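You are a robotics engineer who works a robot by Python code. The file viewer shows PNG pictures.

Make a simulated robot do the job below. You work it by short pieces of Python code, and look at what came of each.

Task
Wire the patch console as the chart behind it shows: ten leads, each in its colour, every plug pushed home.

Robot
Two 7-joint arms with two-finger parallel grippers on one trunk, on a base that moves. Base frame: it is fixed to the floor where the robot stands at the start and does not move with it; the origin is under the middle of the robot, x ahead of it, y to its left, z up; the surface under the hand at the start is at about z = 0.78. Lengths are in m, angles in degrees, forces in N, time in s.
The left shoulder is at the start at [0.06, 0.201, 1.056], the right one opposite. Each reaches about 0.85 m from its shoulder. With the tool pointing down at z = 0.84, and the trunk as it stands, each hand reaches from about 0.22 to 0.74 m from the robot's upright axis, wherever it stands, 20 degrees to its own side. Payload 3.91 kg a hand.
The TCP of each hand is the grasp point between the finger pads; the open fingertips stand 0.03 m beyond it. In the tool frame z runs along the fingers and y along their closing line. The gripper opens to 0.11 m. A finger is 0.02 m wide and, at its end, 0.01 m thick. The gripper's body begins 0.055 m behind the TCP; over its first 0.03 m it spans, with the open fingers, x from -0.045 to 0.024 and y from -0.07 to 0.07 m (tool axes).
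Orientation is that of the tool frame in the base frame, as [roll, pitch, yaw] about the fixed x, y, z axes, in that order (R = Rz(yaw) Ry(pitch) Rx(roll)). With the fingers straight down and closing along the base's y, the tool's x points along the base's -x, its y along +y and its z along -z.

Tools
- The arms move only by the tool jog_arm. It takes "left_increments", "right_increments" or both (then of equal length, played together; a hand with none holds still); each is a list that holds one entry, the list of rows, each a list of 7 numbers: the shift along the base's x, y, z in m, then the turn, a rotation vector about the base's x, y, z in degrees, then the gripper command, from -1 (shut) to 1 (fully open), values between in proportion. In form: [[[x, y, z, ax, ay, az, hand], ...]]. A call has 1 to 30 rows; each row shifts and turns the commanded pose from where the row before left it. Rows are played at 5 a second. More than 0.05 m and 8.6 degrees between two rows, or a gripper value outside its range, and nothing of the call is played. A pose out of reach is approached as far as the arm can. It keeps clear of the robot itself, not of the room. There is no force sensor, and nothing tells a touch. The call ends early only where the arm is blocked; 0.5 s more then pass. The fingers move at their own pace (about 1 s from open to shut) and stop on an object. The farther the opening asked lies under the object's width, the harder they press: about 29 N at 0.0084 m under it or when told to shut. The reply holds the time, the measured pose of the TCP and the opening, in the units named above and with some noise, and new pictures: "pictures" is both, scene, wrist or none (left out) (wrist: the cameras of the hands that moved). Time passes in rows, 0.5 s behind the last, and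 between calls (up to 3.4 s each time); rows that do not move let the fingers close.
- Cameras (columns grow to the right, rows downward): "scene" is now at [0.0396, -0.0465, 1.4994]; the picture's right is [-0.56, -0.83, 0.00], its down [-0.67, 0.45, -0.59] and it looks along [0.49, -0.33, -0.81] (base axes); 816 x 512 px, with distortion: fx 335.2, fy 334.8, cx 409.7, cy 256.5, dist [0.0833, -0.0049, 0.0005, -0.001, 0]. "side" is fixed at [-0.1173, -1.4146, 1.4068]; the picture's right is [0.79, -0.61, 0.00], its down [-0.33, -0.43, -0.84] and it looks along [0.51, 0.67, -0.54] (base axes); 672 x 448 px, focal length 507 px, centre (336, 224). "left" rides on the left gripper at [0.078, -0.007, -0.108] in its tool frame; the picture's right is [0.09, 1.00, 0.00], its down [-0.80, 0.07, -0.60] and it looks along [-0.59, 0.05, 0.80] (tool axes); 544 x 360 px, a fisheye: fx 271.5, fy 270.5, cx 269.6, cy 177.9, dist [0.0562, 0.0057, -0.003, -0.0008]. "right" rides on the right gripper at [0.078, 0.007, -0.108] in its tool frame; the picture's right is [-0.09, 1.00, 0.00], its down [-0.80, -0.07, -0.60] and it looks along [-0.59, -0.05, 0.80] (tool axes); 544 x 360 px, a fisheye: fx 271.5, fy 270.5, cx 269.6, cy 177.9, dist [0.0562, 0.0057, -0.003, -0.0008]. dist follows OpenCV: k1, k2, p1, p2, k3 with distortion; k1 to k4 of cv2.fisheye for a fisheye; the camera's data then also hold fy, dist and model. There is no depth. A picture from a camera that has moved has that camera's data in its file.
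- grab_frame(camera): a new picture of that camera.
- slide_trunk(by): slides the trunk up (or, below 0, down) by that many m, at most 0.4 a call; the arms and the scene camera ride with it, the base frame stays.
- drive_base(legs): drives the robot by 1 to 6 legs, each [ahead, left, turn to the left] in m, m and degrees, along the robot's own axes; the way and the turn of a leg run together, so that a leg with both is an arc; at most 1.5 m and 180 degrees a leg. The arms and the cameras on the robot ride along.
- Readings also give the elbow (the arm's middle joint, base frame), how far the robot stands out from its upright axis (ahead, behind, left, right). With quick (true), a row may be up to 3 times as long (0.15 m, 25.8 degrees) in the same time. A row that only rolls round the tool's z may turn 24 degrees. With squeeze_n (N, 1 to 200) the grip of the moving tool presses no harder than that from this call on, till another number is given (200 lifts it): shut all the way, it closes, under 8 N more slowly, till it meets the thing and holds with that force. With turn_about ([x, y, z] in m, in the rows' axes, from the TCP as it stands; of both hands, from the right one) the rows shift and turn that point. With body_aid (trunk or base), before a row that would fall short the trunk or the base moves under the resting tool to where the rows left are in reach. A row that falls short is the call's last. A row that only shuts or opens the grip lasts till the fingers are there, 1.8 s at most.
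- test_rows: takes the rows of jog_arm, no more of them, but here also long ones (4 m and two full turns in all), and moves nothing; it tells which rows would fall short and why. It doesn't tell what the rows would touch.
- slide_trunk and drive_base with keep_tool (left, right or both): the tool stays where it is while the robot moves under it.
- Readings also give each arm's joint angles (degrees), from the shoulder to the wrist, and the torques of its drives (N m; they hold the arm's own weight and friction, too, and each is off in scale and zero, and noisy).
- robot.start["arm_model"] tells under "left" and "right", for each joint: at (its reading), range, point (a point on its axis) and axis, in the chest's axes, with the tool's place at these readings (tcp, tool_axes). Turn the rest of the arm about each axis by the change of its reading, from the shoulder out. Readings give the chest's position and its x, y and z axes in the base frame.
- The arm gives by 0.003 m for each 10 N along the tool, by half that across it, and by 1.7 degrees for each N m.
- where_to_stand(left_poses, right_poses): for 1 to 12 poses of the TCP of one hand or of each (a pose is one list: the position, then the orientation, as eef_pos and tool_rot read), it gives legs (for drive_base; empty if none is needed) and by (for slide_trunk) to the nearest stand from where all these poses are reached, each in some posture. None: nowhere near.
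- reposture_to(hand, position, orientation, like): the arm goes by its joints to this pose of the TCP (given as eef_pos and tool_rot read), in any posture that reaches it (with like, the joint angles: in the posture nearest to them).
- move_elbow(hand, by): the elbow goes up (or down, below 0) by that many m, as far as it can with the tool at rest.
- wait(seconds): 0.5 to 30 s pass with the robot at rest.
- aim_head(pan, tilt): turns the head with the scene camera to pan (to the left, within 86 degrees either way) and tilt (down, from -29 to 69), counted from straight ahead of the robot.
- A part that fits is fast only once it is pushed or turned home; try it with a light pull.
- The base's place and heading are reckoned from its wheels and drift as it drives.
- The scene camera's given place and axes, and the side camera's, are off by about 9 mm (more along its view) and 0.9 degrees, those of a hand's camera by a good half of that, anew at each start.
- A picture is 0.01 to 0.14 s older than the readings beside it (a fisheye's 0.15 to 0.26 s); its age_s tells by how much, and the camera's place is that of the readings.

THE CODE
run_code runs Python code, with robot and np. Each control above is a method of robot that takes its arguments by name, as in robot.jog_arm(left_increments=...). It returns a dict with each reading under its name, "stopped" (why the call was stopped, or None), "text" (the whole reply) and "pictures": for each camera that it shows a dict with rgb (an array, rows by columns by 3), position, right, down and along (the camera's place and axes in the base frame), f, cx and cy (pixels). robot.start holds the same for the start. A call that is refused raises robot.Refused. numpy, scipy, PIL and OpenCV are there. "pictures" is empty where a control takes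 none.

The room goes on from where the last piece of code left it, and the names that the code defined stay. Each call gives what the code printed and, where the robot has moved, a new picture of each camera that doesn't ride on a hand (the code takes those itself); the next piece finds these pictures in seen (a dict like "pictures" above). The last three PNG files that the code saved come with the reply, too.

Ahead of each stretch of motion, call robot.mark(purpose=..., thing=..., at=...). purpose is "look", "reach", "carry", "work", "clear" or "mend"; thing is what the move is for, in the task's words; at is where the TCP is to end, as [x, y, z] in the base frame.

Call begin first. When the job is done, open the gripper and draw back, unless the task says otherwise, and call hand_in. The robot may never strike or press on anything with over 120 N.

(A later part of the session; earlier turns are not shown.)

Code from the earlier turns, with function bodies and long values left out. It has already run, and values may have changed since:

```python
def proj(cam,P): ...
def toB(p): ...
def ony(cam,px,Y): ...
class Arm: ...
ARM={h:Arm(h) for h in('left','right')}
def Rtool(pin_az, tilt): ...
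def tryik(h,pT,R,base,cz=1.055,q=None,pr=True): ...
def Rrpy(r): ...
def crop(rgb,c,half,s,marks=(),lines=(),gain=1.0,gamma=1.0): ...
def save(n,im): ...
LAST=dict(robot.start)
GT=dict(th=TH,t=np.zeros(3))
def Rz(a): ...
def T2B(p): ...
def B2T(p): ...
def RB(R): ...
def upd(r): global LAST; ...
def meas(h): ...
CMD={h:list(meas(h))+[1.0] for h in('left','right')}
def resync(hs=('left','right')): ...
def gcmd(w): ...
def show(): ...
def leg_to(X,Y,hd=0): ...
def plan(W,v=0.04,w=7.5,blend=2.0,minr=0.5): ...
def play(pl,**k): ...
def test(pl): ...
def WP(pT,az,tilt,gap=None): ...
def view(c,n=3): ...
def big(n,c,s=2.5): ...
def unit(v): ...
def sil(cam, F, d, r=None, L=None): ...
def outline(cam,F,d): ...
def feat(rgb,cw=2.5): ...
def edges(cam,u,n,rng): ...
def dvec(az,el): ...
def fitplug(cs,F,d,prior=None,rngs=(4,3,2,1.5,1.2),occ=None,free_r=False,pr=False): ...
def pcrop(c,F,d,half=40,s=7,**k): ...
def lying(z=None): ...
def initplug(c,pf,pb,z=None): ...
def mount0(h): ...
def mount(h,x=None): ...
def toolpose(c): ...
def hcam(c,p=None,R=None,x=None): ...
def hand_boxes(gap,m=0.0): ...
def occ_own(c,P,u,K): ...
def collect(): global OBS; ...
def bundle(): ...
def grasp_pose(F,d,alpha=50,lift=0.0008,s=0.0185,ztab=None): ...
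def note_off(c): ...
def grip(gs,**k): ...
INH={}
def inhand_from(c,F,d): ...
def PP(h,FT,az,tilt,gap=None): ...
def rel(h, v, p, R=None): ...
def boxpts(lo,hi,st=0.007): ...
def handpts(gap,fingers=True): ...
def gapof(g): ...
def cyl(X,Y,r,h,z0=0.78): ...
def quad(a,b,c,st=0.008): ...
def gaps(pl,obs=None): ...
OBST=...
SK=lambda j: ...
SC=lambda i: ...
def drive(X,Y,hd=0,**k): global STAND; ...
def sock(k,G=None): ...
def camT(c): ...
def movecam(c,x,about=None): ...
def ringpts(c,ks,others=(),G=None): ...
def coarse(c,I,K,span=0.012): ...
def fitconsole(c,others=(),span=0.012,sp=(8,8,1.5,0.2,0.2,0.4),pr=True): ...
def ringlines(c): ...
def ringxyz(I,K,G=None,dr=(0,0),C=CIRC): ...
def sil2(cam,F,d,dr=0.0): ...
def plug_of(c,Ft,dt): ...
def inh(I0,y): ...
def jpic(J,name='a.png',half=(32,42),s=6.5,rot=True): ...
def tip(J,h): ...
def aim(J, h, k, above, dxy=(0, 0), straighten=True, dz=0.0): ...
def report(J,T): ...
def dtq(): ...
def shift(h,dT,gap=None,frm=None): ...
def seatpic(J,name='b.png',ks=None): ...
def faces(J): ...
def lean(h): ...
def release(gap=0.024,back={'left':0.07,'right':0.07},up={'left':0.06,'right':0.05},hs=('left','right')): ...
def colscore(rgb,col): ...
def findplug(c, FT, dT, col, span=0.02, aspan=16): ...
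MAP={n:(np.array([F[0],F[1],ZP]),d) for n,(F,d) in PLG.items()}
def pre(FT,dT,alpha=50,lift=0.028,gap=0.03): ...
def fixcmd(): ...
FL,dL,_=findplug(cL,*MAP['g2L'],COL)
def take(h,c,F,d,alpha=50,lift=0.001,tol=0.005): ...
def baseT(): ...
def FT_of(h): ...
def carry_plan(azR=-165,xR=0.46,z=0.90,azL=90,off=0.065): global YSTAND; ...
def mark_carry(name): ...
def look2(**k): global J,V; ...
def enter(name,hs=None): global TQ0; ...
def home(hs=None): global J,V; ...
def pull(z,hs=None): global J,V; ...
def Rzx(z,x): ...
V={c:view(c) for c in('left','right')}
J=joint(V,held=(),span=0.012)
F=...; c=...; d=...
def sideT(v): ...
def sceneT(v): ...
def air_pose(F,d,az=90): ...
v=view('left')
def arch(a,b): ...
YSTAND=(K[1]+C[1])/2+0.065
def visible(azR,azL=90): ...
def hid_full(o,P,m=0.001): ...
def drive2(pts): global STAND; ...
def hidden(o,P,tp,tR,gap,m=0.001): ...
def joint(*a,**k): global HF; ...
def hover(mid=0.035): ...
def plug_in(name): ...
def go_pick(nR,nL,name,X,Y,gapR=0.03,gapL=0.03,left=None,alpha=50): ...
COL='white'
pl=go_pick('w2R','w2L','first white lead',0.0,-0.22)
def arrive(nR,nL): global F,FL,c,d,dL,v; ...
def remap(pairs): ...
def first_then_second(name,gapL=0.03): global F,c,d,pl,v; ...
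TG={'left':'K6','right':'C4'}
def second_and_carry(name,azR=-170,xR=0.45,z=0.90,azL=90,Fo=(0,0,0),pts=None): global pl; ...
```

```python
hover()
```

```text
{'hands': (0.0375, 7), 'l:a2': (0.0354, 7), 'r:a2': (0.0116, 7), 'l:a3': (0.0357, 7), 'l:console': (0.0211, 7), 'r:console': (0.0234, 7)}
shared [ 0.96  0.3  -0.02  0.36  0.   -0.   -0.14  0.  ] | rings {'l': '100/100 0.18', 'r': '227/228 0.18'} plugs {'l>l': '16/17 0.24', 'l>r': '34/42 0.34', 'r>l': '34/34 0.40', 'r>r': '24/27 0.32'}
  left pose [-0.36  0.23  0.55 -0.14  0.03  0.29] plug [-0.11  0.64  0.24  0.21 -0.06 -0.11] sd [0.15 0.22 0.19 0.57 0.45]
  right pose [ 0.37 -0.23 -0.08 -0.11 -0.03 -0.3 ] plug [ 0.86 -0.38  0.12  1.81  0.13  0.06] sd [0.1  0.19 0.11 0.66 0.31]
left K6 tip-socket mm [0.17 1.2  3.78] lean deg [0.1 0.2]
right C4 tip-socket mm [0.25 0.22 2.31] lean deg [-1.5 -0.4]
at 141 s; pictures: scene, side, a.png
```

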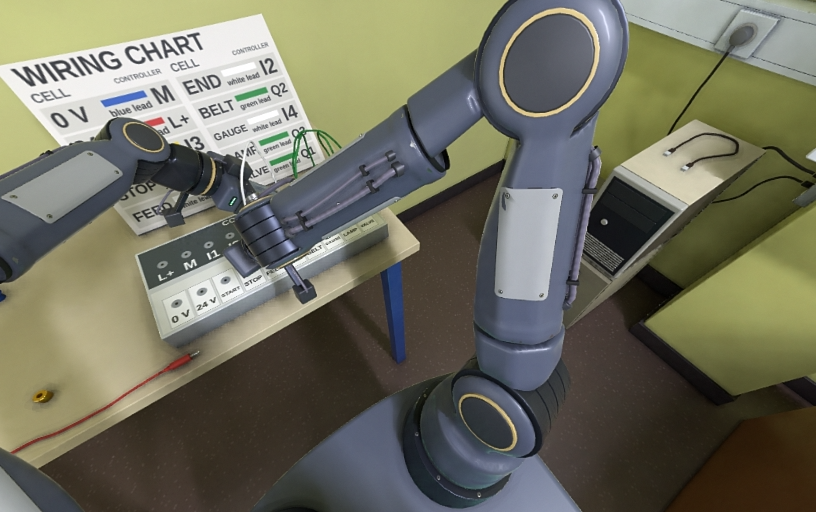

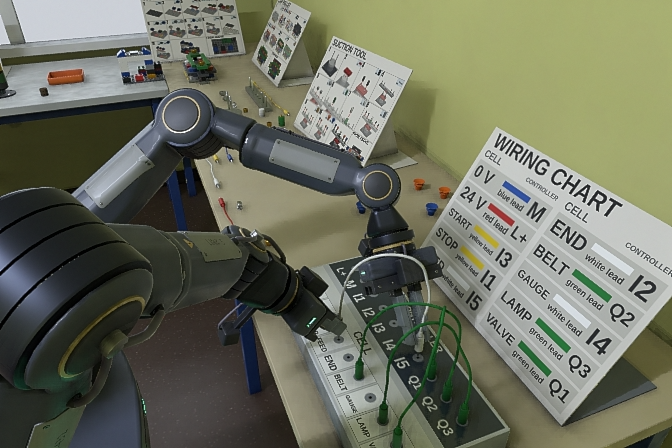

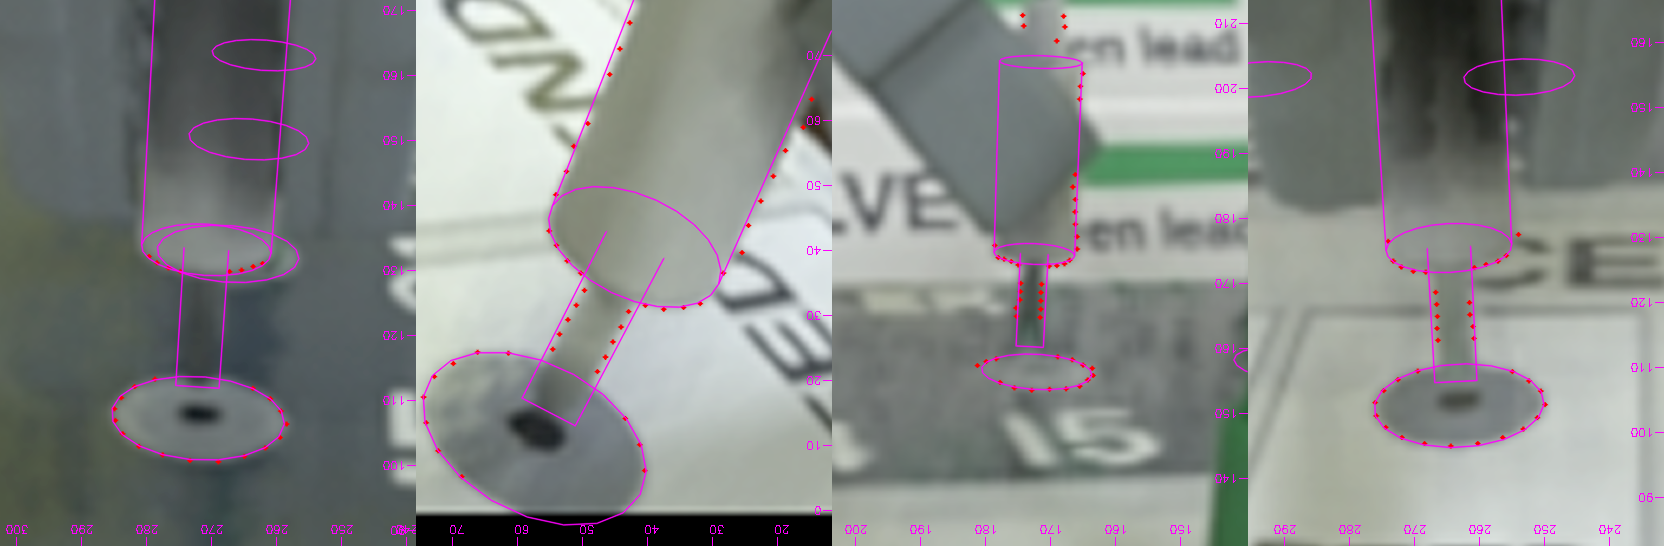

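```python
def pull(z,hs=None):
    # ease off by what the arm has given, then pull about 3 N
    global J,V
    hs=hs or list(TG);W={}
    for h in hs:
        sag=(toolpose(V[h])[0]-CMD[h][0])[2]-DEV0[h];W[h]=[shift(h,[0,0,np.clip(0.5*sag+0.5*(0.0065+z[h]),0.005,0.009)+0.0014])]
    play(plan(W,v=0.004,blend=1));dtq()
    V={c:view(c) for c in('left','right')};J=joint(V,span=0,pr=False);faces(J);seatpic(J)
def plug_in(name):
    global DEV0
    DEV0={h:(toolpose(V[h])[0]-CMD[h][0])[2] for h in TG}
    for h in J['inh']: INH[h]=J['inh'][h]
    ok=enter(name);jpic(J);print('entered',ok)
    if ok:
        z=home();seatpic(J,'c.png')
        if max(z.values())<0.001: pull(z)
        else: print('NOT HOME')
plug_in('white lead, FEED and I5')
```

```text
left dtq [ 0.56  1.35 -0.38  1.24 -0.15  0.12 -0.06]
right dtq [-0.15  1.28  0.06  1.66  0.43 -0.07  0.06]
left K6 tip-socket mm [-0.1  -0.15 -3.33] lean deg [ 0.1 -0.1]
right C4 tip-socket mm [-0.19  0.01 -3.64] lean deg [-1.7 -0.2]
entered True
left dtq [ 2.02  7.45 -3.49  4.2  -1.2   0.63 -0.07]
right dtq [ 0.59  6.58 -2.21  4.68  1.22 -0.55  0.08]
left K6 face-socket mm [ 0.1  -0.1  -0.04]
right C4 face-socket mm [ 0.14  0.25 -0.13]
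left dtq [-0.86 -1.6   0.62 -0.04  0.06  0.08  0.02]
right dtq [ 0.   -2.13  0.99 -0.13 -0.18  0.03 -0.01]
left K6 face-socket mm [ 0.11 -0.02 -0.14]
right C4 face-socket mm [ 0.2   0.24 -0.12]
at 144 s; pictures: scene, side, a.png, c.png, b.png
```

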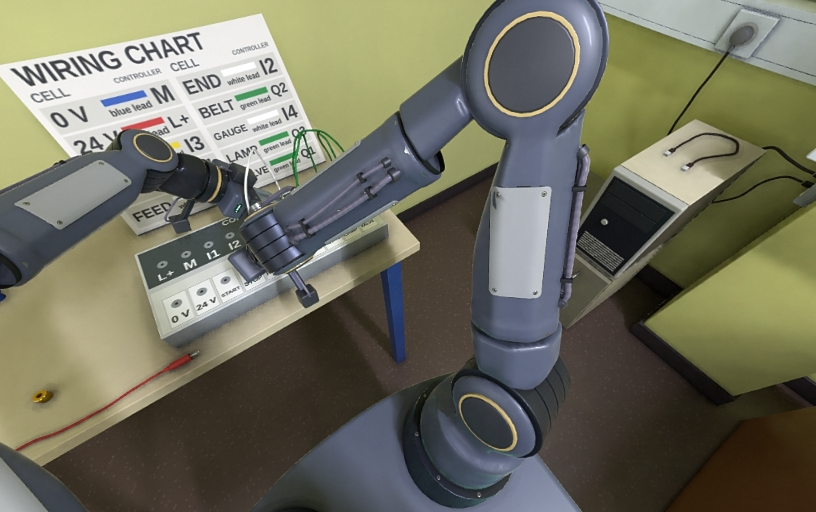

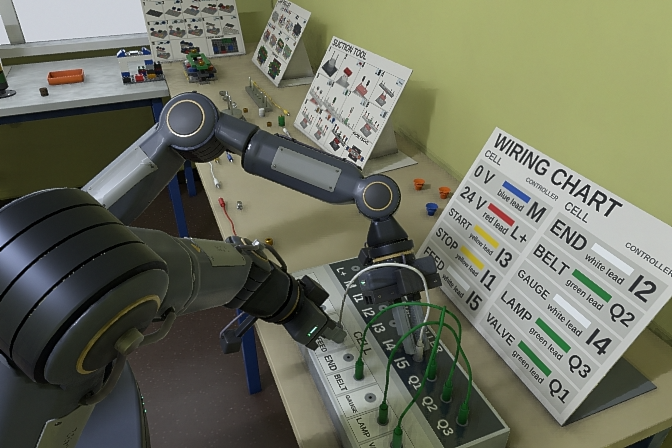

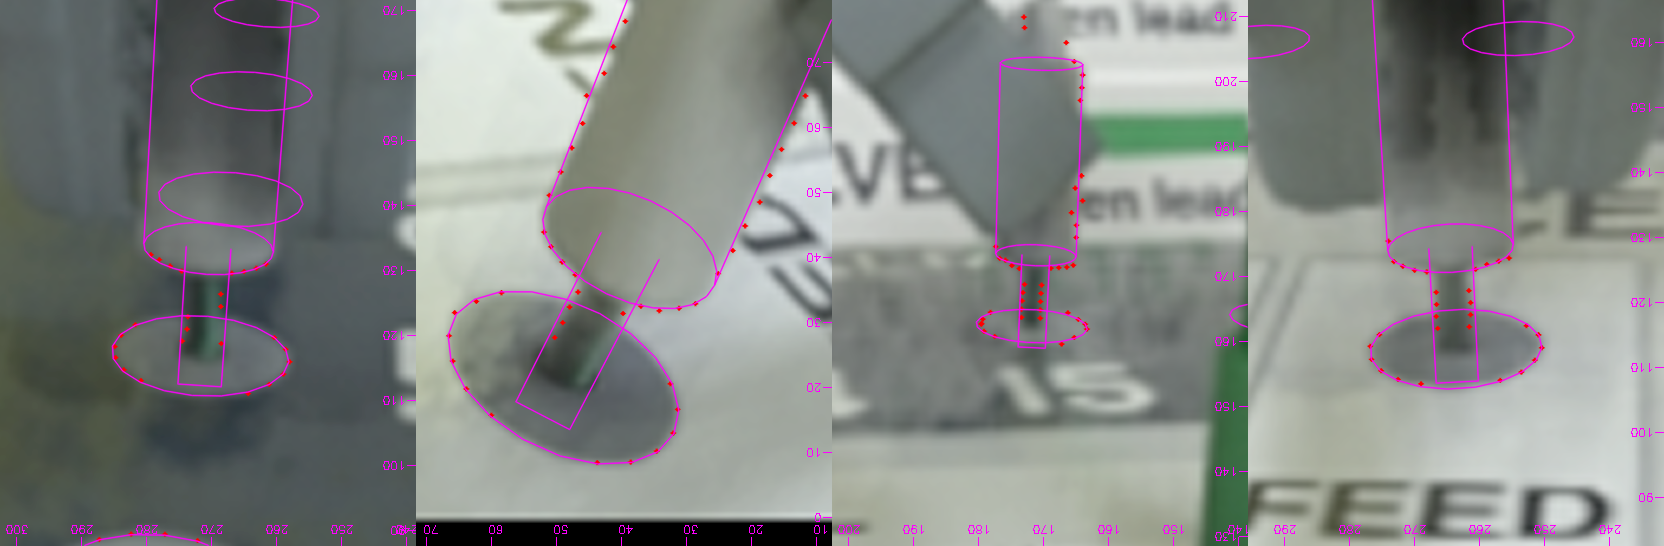

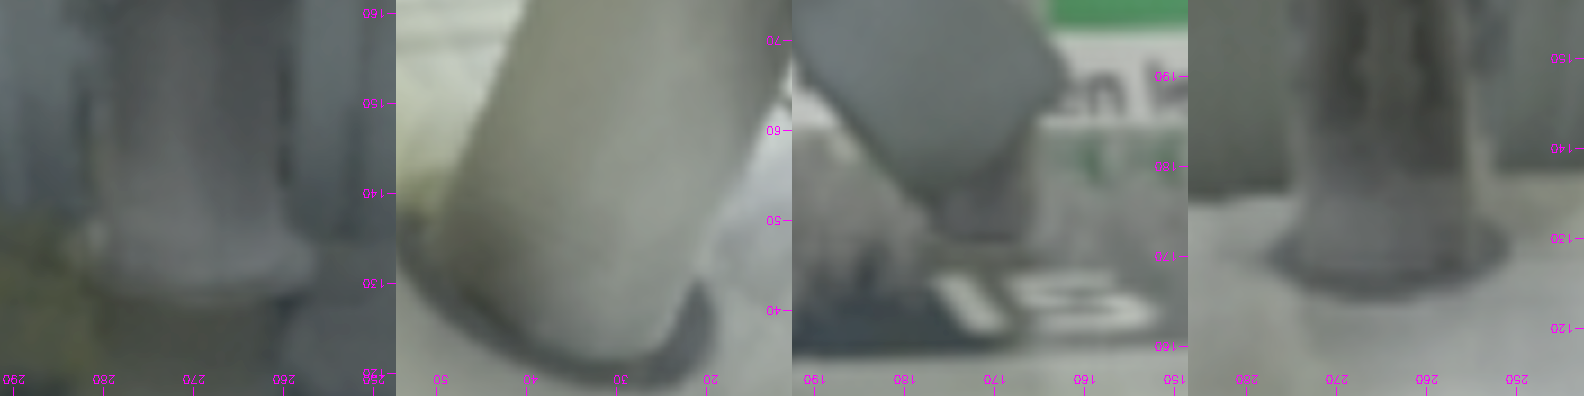

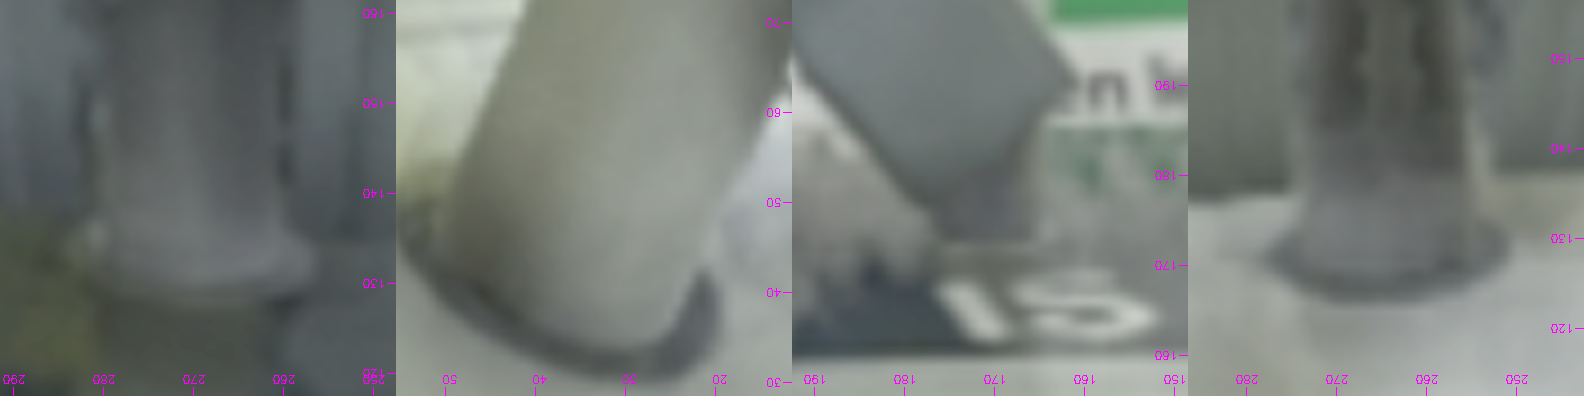

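```python
release();OBST['a4']=arch('K6','C4')
OBST['greenpart']=cyl(0.678,0.135,0.009,0.04);OBST['whitepart']=cyl(0.64,0.24,0.009,0.03)
print(MAP['w3R'],MAP['w3L'])
pl=go_pick('w3R','w3L','second white lead',0.06,-0.15,left=[0.665,0.07,0.90])
```

```text
(array([ 0.6763, -0.3178,  0.7859]), array([ 0., -1.,  0.])) (array([0.6762, 0.081 , 0.7859]), array([0., 1., 0.]))
left T [ 0.6444 -0.1548  0.9214] dev mm [ 0.3 -0.1 -0.8] deg [-0.01 -0.02 -0.01] gap 0.0237 q [0.3, 49.0, 29.4, 64.4, -3.5, 63.4, -69.4]
right T [ 0.4587 -0.183   0.9137] dev mm [ 1.2  0.5 -0.5] deg [-0.04 -0.12  0.04] gap 0.0244 q [-13.4, 12.2, 30.2, 126.7, -70.4, 40.8, 79.2]
t 151.4 base T [ 0.0603 -0.1346] -0.4 chest z 0.9145
20 rows: every row is in reach
{'hands': (0.0906, 19), 'r:suction': (0.0316, 19)}
at 151 s; pictures: scene, side
```

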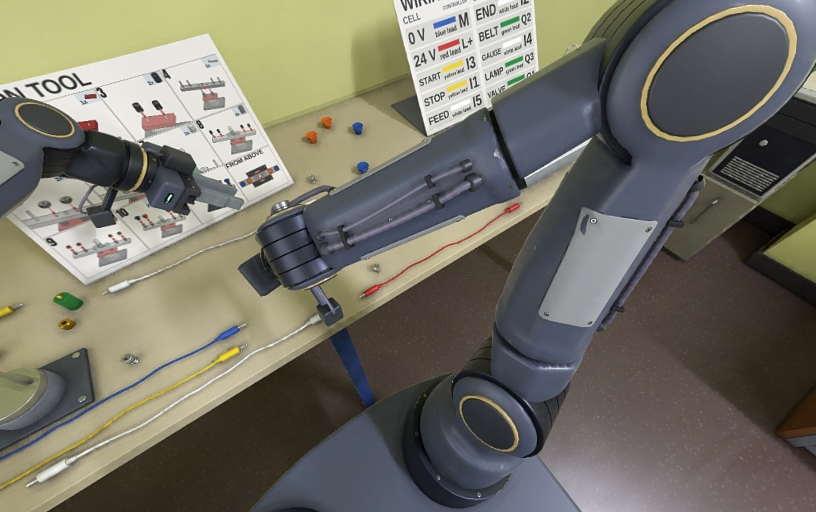

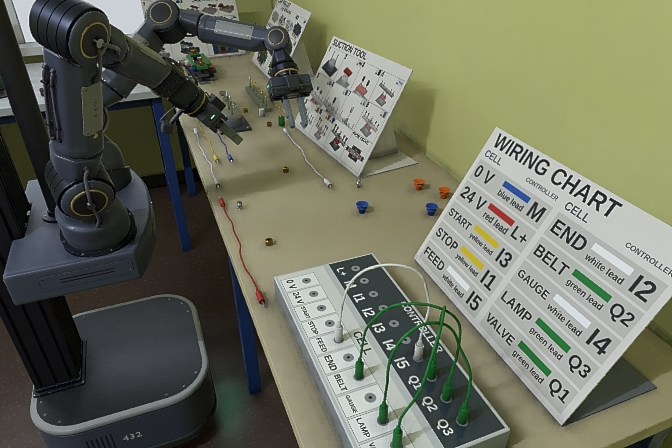

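```python
def drift(ns,hs=('right','left')):
    prs=[]
    for h in hs:
        cc=hcam(view(h,2))
        for n,col in ns:
            P=T2B(MAP[n][0]);u=proj(cc,P)[0]
            if 25<u[0]<520 and 15<u[1]<215 and (P-cc['position'])@cc['along']>0.05 and not hidden(cc['position'],P,cc['tp'],cc['tR'],cc['gap'],0.008)[0]:
                print(h,n,end=' ');F,d,info=findplug(cc,*MAP[n],col,aspan=4)
                if info[0][0]>=30: prs.append((F,n))
    return prs
prs=drift([('w3R','white'),('w3L','white'),('bR','blue'),('y1R','yellow'),('redL','red')])
if prs and max(abs((B2T(F)-MAP[n][0])[0]) for F,n in prs)<0.012: arrive('w3R','w3L')
```

```text
right w3R F [ 0.6782 -0.3166  0.7859] d [-0.0292 -0.9996 -0.0005] r,L 5.12 26.49 [(39, 0.18)]
  score 0.40 off map mm [1.9 1.3]
right w3L F [0.6832 0.0924 0.7859] d [ 0.0143  0.9999 -0.0002] r,L 4.58 27.26 [(39, 0.12)]
  score 0.39 off map mm [ 7.  11.4]
right bR F [ 0.473  -0.0695  0.7859] d [ 0.0089 -1.     -0.0002] r,L 5.76 27.58 [(38, 0.1)]
  score 0.80 off map mm [0.8 7.4]
left w3R F [ 0.673  -0.3181  0.7859] d [-0.0342 -0.9994 -0.0013] r,L 5.15 24.77 [(37, 0.26)]
  score 0.63 off map mm [-3.3 -0.3]
left redL F [ 0.3985 -0.2797  0.7859] d [-0.0282  0.9996 -0.0019] r,L 6.47 31.61 [(32, 0.18)]
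  score 0.58 off map mm [-5.4  6. ]
left T [0.664  0.0712 0.9001] dev mm [-1.   1.2  0.1] deg [-0.1 -0.1 -0. ] gap 0.0296 q [0.2, 44.5, 12.8, 57.3, -28.9, 83.1, -75.8]
right T [ 0.6785 -0.2832  0.8324] dev mm [ 2.2  1.1 -0.5] deg [-0.2  0.  -0.2] gap 0.0298 q [-15.6, 71.0, 16.0, 46.9, -75.7, 104.3, -54.7]
t 155.9 base T [ 0.0602 -0.1347] -0.4 chest z 0.9167
F [ 0.6738 -0.3127  0.7859] d [-0.0116 -0.9999 -0.0003] r,L 5.94 27.31 [(37, 0.22)]
  score 0.50 off map mm [-2.5  5.2]
F [0.6749 0.0863 0.7859] d [0.0105 0.9999 0.0002] r,L 5.91 27.91 [(39, 0.16)]
  score 0.71 off map mm [-1.3  5.2]
{'hands': (0.0885, 4), 'r:suction': (0.0213, 4), 'r:nut2': (0.018, 4)}
at 156 s; pictures: scene, side, a.png, b.png
```

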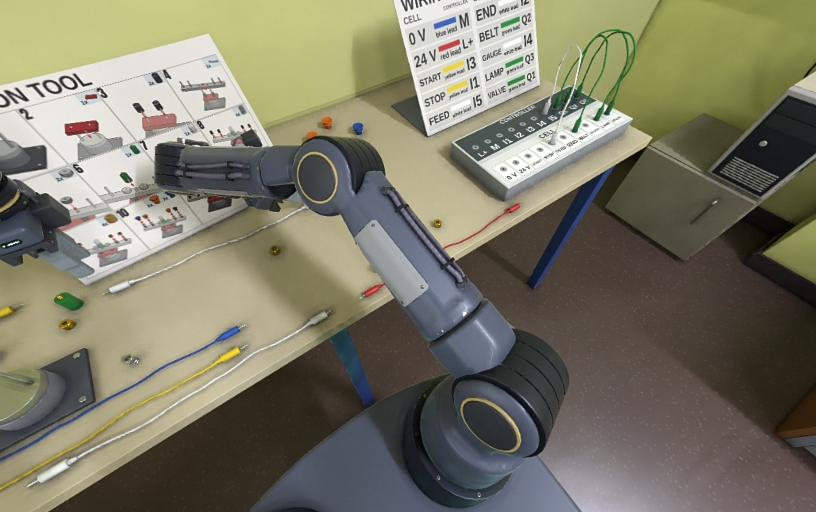

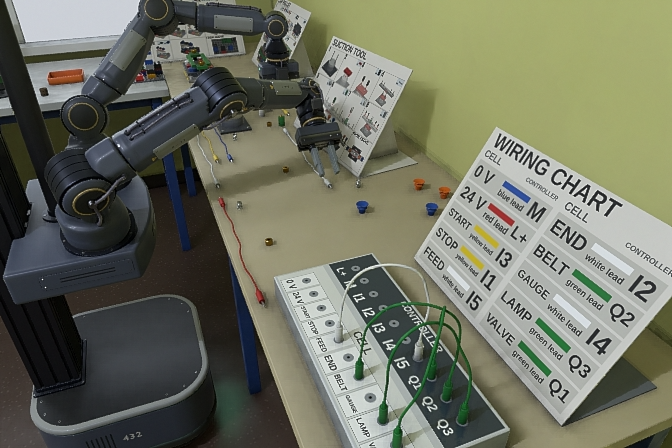

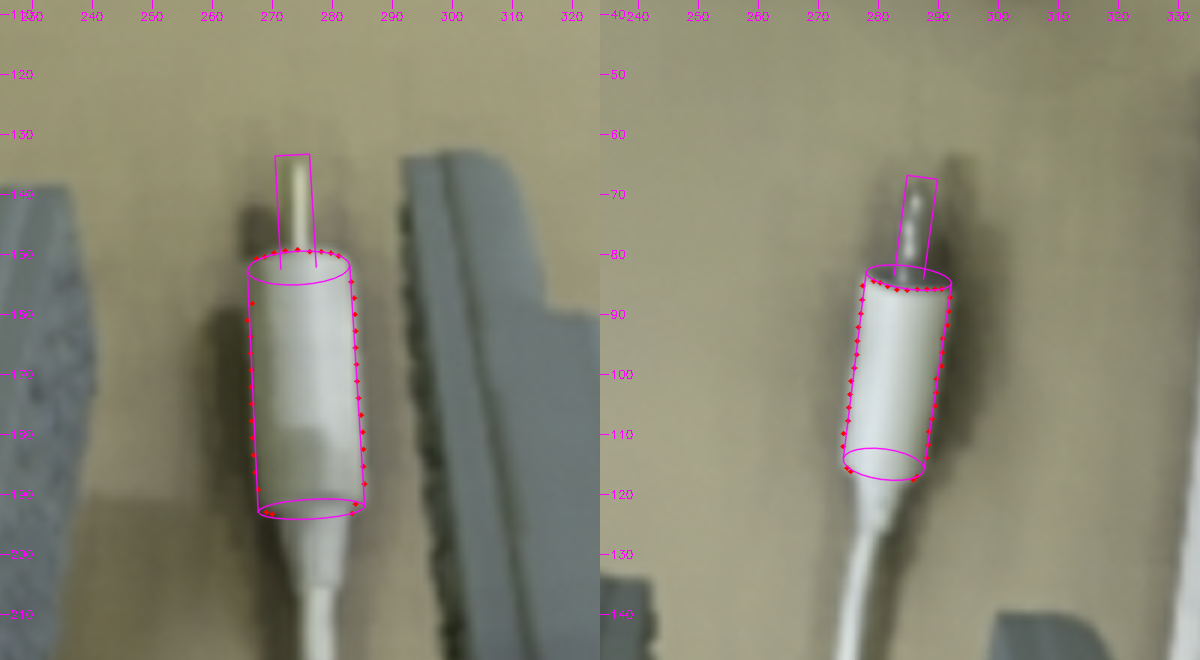

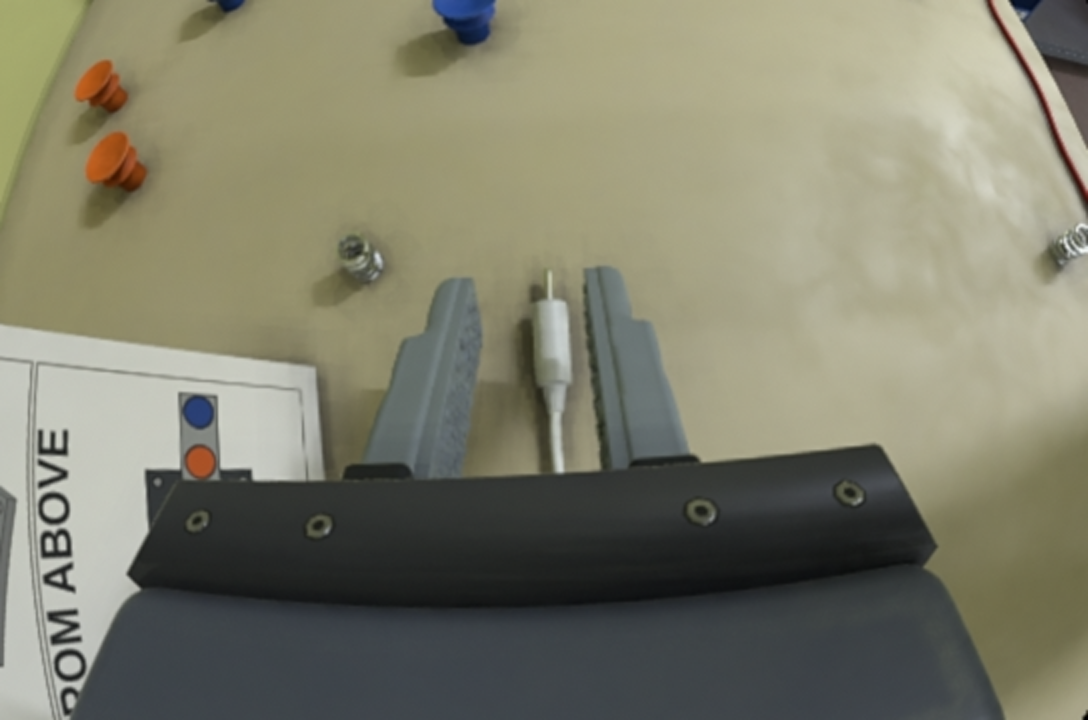

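```python
def yawed(F,d,yaw):
    d2=Rz(np.radians(yaw))@d;return F-0.0185*d+0.0185*d2,d2
def take(h,c,F,d,alpha=50,lift=0.001,tol=0.005,yaw=0,side=0.0,s=0.0185):
    Fg,dg=yawed(F,d,yaw);p,R=grasp_pose(Fg+side*np.cross([0,0,1],dg),dg,alpha,lift,s);p,R=rel(h,c,p,R);pl=plan({h:[(p,R,None)]},v=0.012,blend=2);gaps(pl);play(pl)
    c2=hcam(view(h));F2,d2,info=fitplug([c2],F,d,lying(),occ=occ_own,free_r=True,pr=True);Ft,dt=inhand_from(c2,F2,d2);m=Ft-0.0185*dt;print('  in hand',Ft,dt)
    im=pcrop(c2,F2,d2,(45,55),5)
    if abs(m[1])>tol or info[0][0]<15: print('NOT CLOSING');return im,False
    grip({h:-1});print('  gap',LAST[h+'_finger_gap'])
    m[1]=0;dt[1]=0;dt=unit(dt);INH[h]=(m+0.0193*dt,dt)
    return im,0.009<LAST[h+'_finger_gap']<0.0125
def first_then_second(name,gapL=0.03,yawL=0,yawR=0,sideL=0.0):
    global c,F,d,v,pl
    im,ok=take('right',c,F,d,yaw=yawR);ims=[im];FR=B2T(F)
    if ok:
        Fg,dg=yawed(FL,dL,yawL);p,R=grasp_pose(Fg+sideL*np.cross([0,0,1],dg),dg,lift=0.028)
        robot.mark(purpose='reach',thing=name+', other plug',at=[float(a) for a in grasp_pose(FL,dL)[0]])
        pl=plan({'right':[PP('right',FR+[0,0.002,0.014],-90+yawR,44),PP('right',FR+[0,0.026,0.03],-90,0)],'left':[None,(p,R,gcmd(gapL))]},blend=2.5,minr=[1.5,1]);gaps(pl)
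        play(pl);show()
        v=view('left');c=hcam(v);F,d,info=findplug(c,B2T(FL),dL@Rz(GT['th']),COL);ims.append(pcrop(c,F,d,(45,55),5));big('b.png',v,2)
    save('a.png',np.hstack(ims));return ok
remap([(F,'w3R'),(FL,'w3L')]);first_then_second('second white lead',yawL=-10)
TG={'left':'K5','right':'C7'};print({a:visible(a) for a in range(-200,-150,5)})
Fg,dg=yawed(F,d,-10);p,R=grasp_pose(Fg,dg,50,0.001);gaps(plan({'left':[rel('left',c,p,R)+(None,)]}))
```

```text
{'hands': (0.0885, 4), 'r:suction': (0.0197, 4), 'r:nut2': (0.0218, 4)}
F [ 0.6748 -0.3181  0.7859] d [-0.016  -0.9999  0.0001] r,L 6.00 27.48 [(36, 0.19)]
  in hand [0.0053 0.0005 0.0397] [0.6405 0.0119 0.7679]
  gap 0.0107
{'hands': (0.0541, 6), 'r:nut2': (0.0242, 0), 'r:suction': (0.0214, 0), 'l:suction': (0.0302, 10)}
left T [0.6727 0.0472 0.8333] dev mm [-1.2 -0.7  0.4] deg [-0.09  0.08 -0.22] gap 0.0296 q [-21.6, 59.4, -6.6, 66.2, -63.1, 82.8, -58.6]
right T [ 0.6775 -0.2853  0.8559] dev mm [ 1.7  0.8 -0.3] deg [ 0.2 -0.  -0.1] gap 0.0107 q [5.5, 56.1, 38.1, 56.1, -49.7, 85.9, -61.4]
t 161.0 base T [ 0.0622 -0.1399] -0.4 chest z 0.9164
F [0.6763 0.0769 0.7859] d [0.0102 0.9999 0.    ] r,L 5.99 27.79 [(37, 0.2)]
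  score 0.57 off map mm [-0.5 -4.2]
{-200: [15, 15], -195: [15, 15], -190: [15, 15], -185: [15, 15], -180: [15, 15], -175: [10, 15], -170: [5, 15], -165: [5, 15], -160: [6, 15], -155: [0, 15]}
{'hands': (0.0687, 2), 'l:suction': (0.0164, 2)}
at 161 s; pictures: scene, side, b.png, a.png
```

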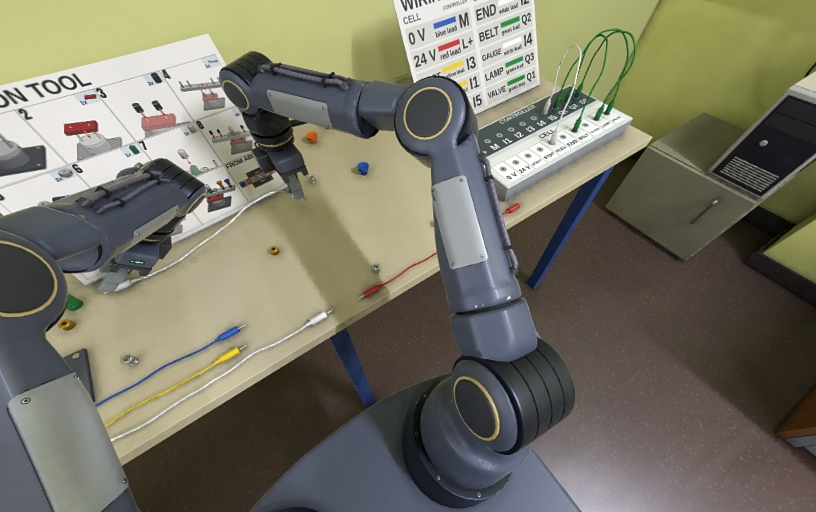

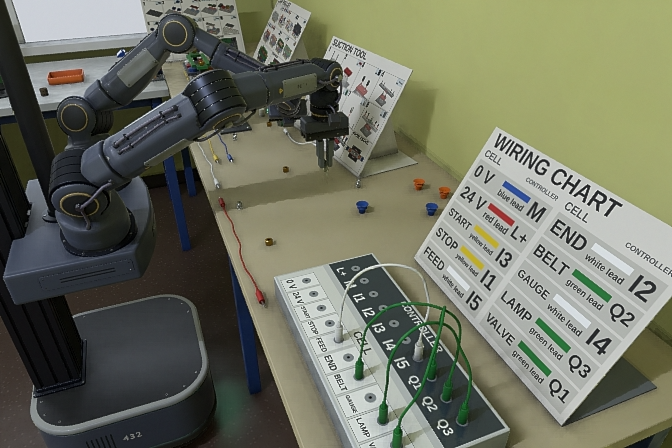

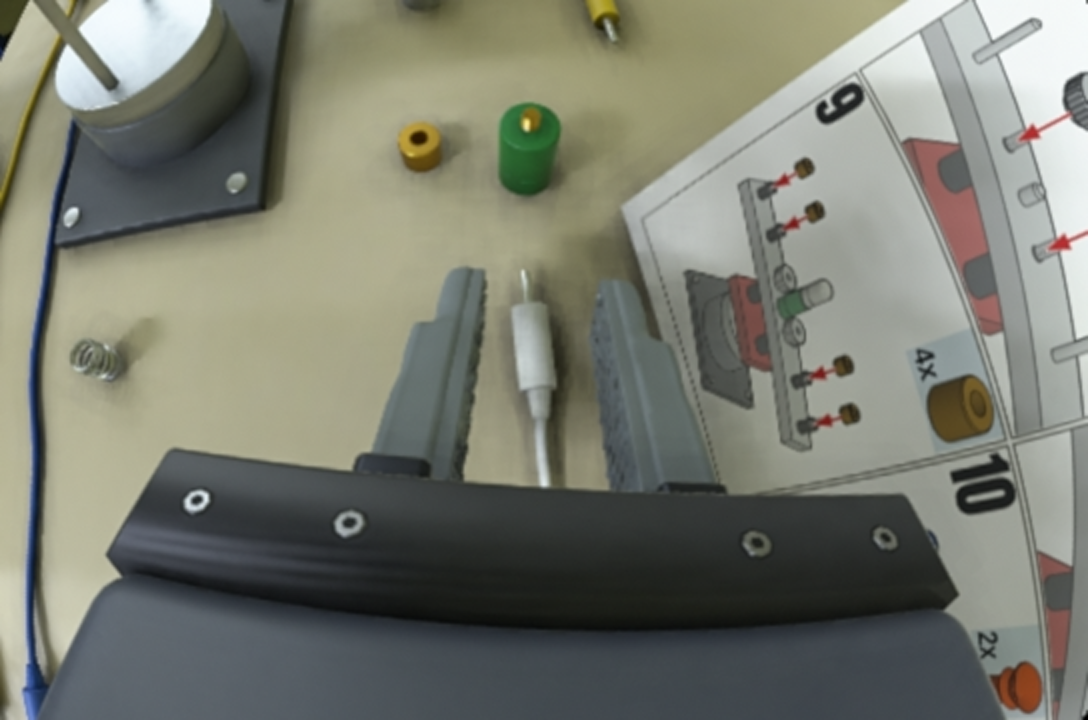

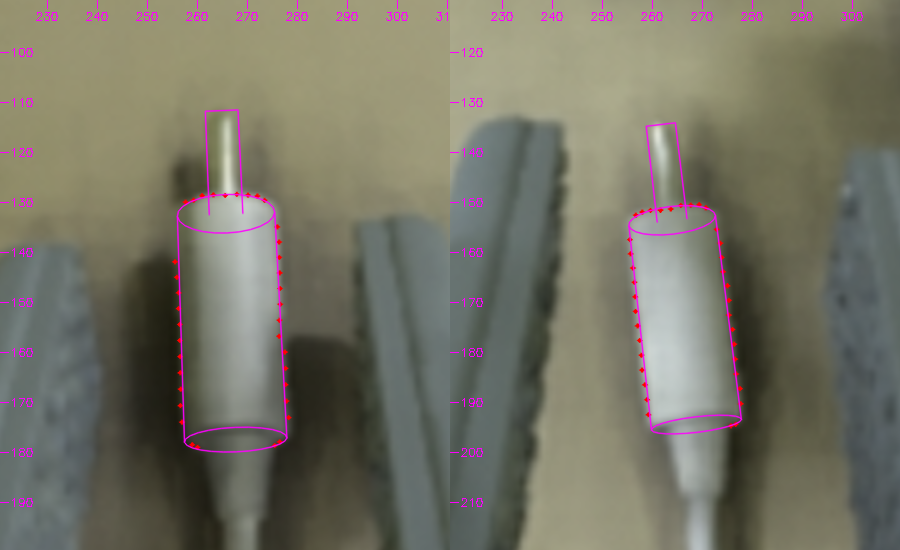

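```python
def azof(h):
    x=(Rz(GT['th']).T@CMD[h][1])[:,1];return np.degrees(np.arctan2(x[1],x[0]))+90
def carry_plan(azR=-165,xR=0.46,z=0.90,azL=90,off=0.065):
    global YSTAND
    K,C=sock(TG['left']),sock(TG['right']);YSTAND=(K[1]+C[1])/2+off;xb,yb,_=baseT()
    L=FT_of('left');R=FT_of('right');Lf=np.array([K[0]+xb,K[1]-YSTAND+yb,z]);Rf=np.array([xR+xb,C[1]-YSTAND+yb,z])
    m=(L+R)/2;L2=np.array([L[0]*0.6+Lf[0]*0.4,m[1]+0.10,z-0.025]);R2=np.array([R[0]*0.5+Rf[0]*0.5,m[1]-0.16,z-0.025])
    L3=np.array([Lf[0],(L2[1]+Lf[1])/2+0.01,z]);R3=np.array([Rf[0]-0.01,(R2[1]+Rf[1])/2-0.01,z]);a=azof('left')
    W={'left':[PP('left',L+[0,-0.004,0.017],a,45),PP('left',L2,90,-15),PP('left',L3,(90+azL)/2,-40),PP('left',Lf,azL,-40)],
       'right':[None,PP('right',R2,-90+(azR+90)*0.2,-30),PP('right',R3,-90+(azR+90)*0.6,-40),PP('right',Rf,azR,-40)]}
    return plan(W,blend=3,minr=[1.5,1,1,1])
_gaps=gaps
import io,contextlib
def gaps(pl,obs=None):
    s=io.StringIO()
    with contextlib.redirect_stdout(s): _gaps(pl,obs)
    print(s.getvalue().strip());return eval(s.getvalue())
def carry(name,azR=-170,xR=0.45,z=0.90,azL=90,pts=None):
    global pl
    pl=carry_plan(azR,xR,z,azL);t=test(pl);g=gaps(pl)
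    if 'every row' not in t['text'] or min(a for a,b in g.values())<0.008: print('NOT MOVING');return False
    mark_carry(name);play(pl);drive2((pts or [])+[(0.0,YSTAND+0.010)]);show()
    look2(span=0.016);jpic(J);big('b.png',V['left'],2);big('c.png',V['right'],2);return True
print(azof('left'),azof('right'))
im,ok=take('left',c,F,d,yaw=-10)
if ok: carry('white lead to GAUGE and I4',azR=-183,xR=0.43,z=0.91)
```

```text
79.39848833795931 -90.0
{'hands': (0.0687, 4), 'l:suction': (0.0164, 4)}
F [0.6767 0.0758 0.7859] d [-0.0003  1.      0.0002] r,L 5.99 27.67 [(37, 0.16)]
  in hand [ 0.0048 -0.0025  0.0373] [ 0.6316 -0.1791  0.7544]
  gap 0.0106
23 rows: every row is in reach
{'hands': (0.0698, 0), 'l:suction': (0.0181, 0)}
left T [ 0.5867 -0.8714  0.9406] dev mm [ 0.6  0.1 -1. ] deg [-0.05 -0.03 -0.03] gap 0.0106 q [0.7, 46.6, 28.8, 63.6, -1.9, 66.5, -70.3]
right T [ 0.4167 -0.9707  0.9444] dev mm [1.2 0.1 0.2] deg [ 0.01 -0.09 -0.05] gap 0.0107 q [71.5, -40.3, 85.5, 124.0, 18.1, 26.2, 6.5]
t 172.1 base T [ 0.0043 -0.8737] 0.4 chest z 0.915
shared [ 1.63  3.76  0.29 -0.19  0.   -0.   -0.19 -0.02] | rings {'l': '70/70 0.12', 'r': '228/228 0.13'} plugs {'l>l': '26/27 0.32', 'l>r': '34/42 0.36', 'r>l': '40/46 0.39', 'r>r': '22/23 0.31'}
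  left pose [-0.26 -0.44 -0.   -0.12  0.14  0.12] plug [-0.37 -1.15  0.21  0.52 -0.21  0.02] sd [0.19 0.34 0.12 0.71 0.34]
  right pose [ 0.27  0.47 -0.24 -0.04 -0.05 -0.07] plug [-0.42 -0.34 -0.24 -0.68  0.15  0.21] sd [0.18 0.34 0.15 0.68 0.34]
left K5 tip-socket mm [ 6.65 17.41 68.81] lean deg [-0.3  0.4]
right C7 tip-socket mm [-45.66  16.46  69.42] lean deg [0.8 0.1]
at 172 s; pictures: scene, side, a.png, b.png, c.png
```

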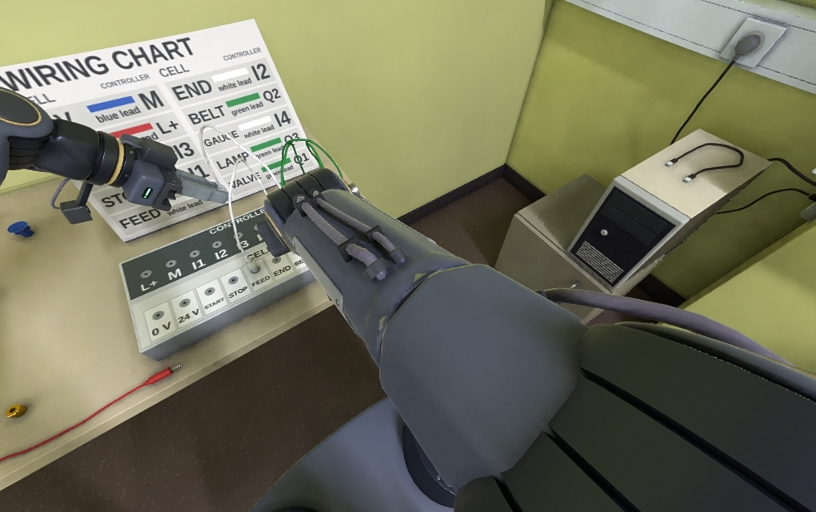

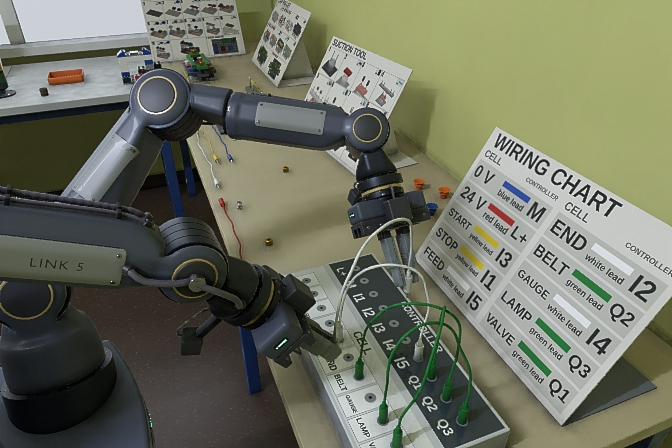

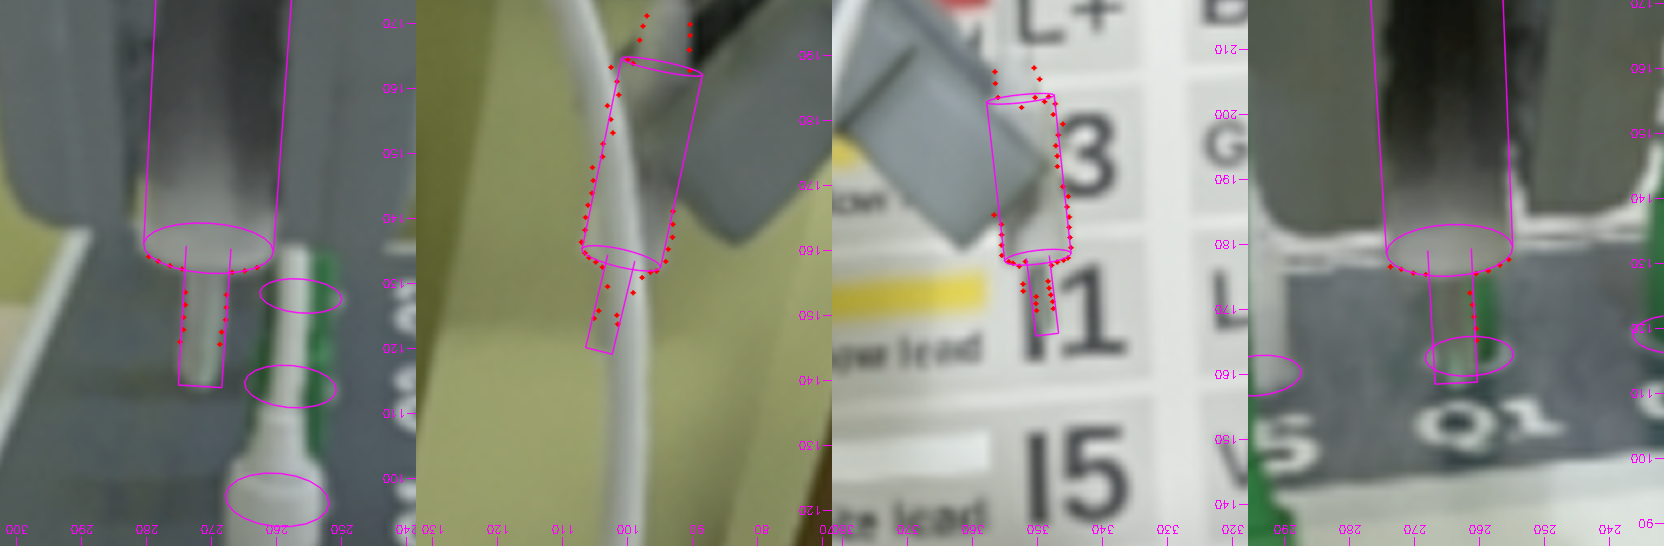

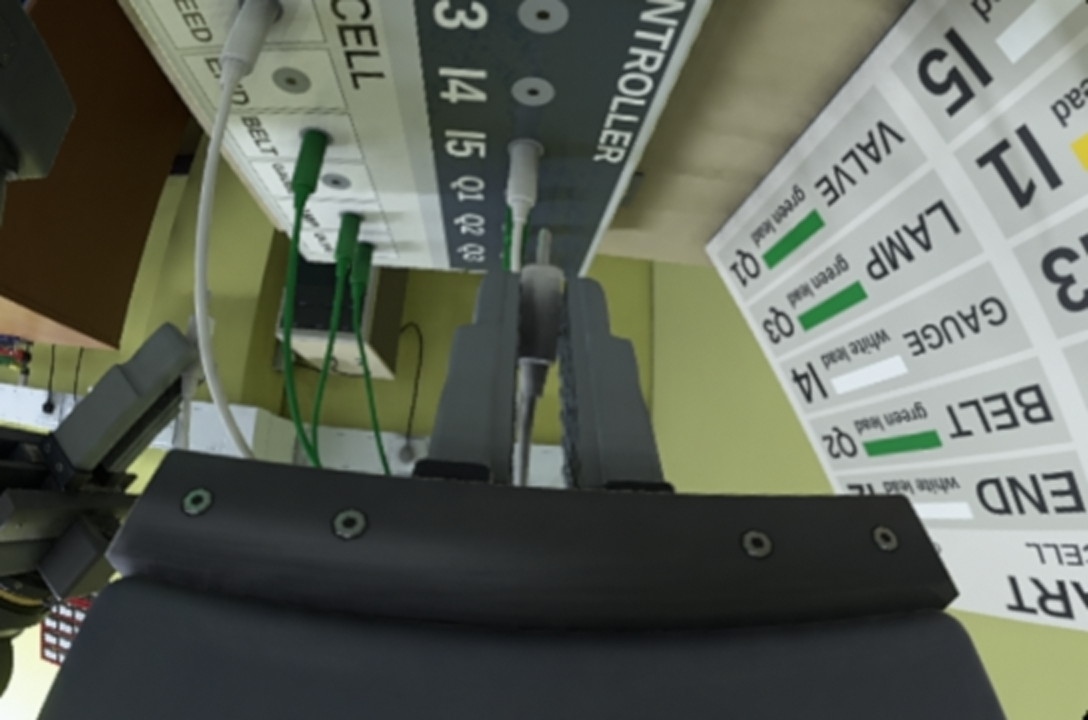

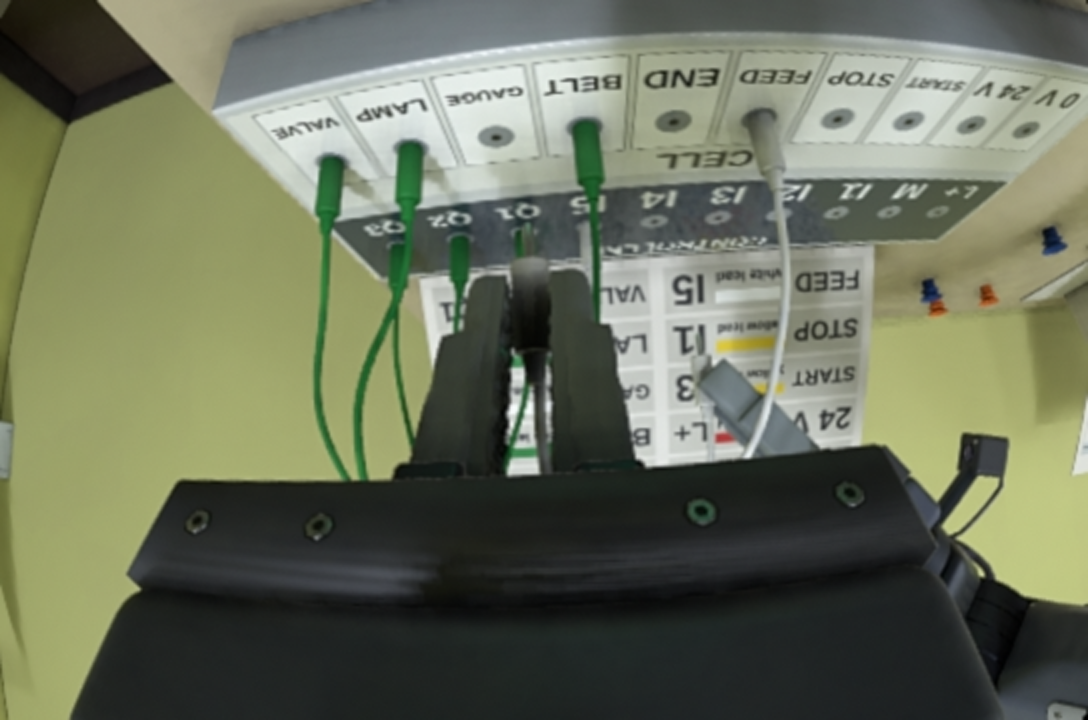

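```python
print(LAST['right_elbow'],B2T(LAST['right_elbow']),B2T(LAST['left_elbow']))
def simq(h,pl):
    a=ARM[h];q=np.radians(LAST[h+'_joint angles']);o=np.array(LAST['chest position']);Rc=np.array(LAST['chest axes'])
    b=np.radians(LAST['robot x, y, heading'][2]);Rc=Rz(b);Q=[]
    for p,R,g in pl[1][h]: q,e=a.ik(Rc.T@(p-o),Rc.T@R,q,it=25,null=0);Q.append(np.degrees(q))
    return np.round(Q)
pl=plan({h:[aim(J,h,TG[h],0.035),aim(J,h,TG[h],0.003),aim(J,h,TG[h],-0.02)] for h in TG},v=0.02);test(pl);print(simq('right',pl))
```

```text
[-0.2817, -0.9305, 1.2272] [-0.0021 -0.968   1.2272] [ 0.3107 -0.5889  1.132 ]
8 rows: every row is in reach
[[ 73. -40.  87. 124.  18.  25.   6.]
 [ 78. -39.  90. 124.  18.  23.   5.]
 [ 84. -38.  94. 123.  19.  21.   3.]
 [ 89. -38.  99. 122.  19.  18.   2.]
 [ 94. -38. 103. 123.  20.  15.   1.]
 [ 98. -38. 108. 124.  21.  10.   1.]
 [101. -38. 111. 125.  22.   7.   0.]
 [102. -38. 113. 126.  22.   6.   0.]]
at 172 s; pictures: scene, side
```

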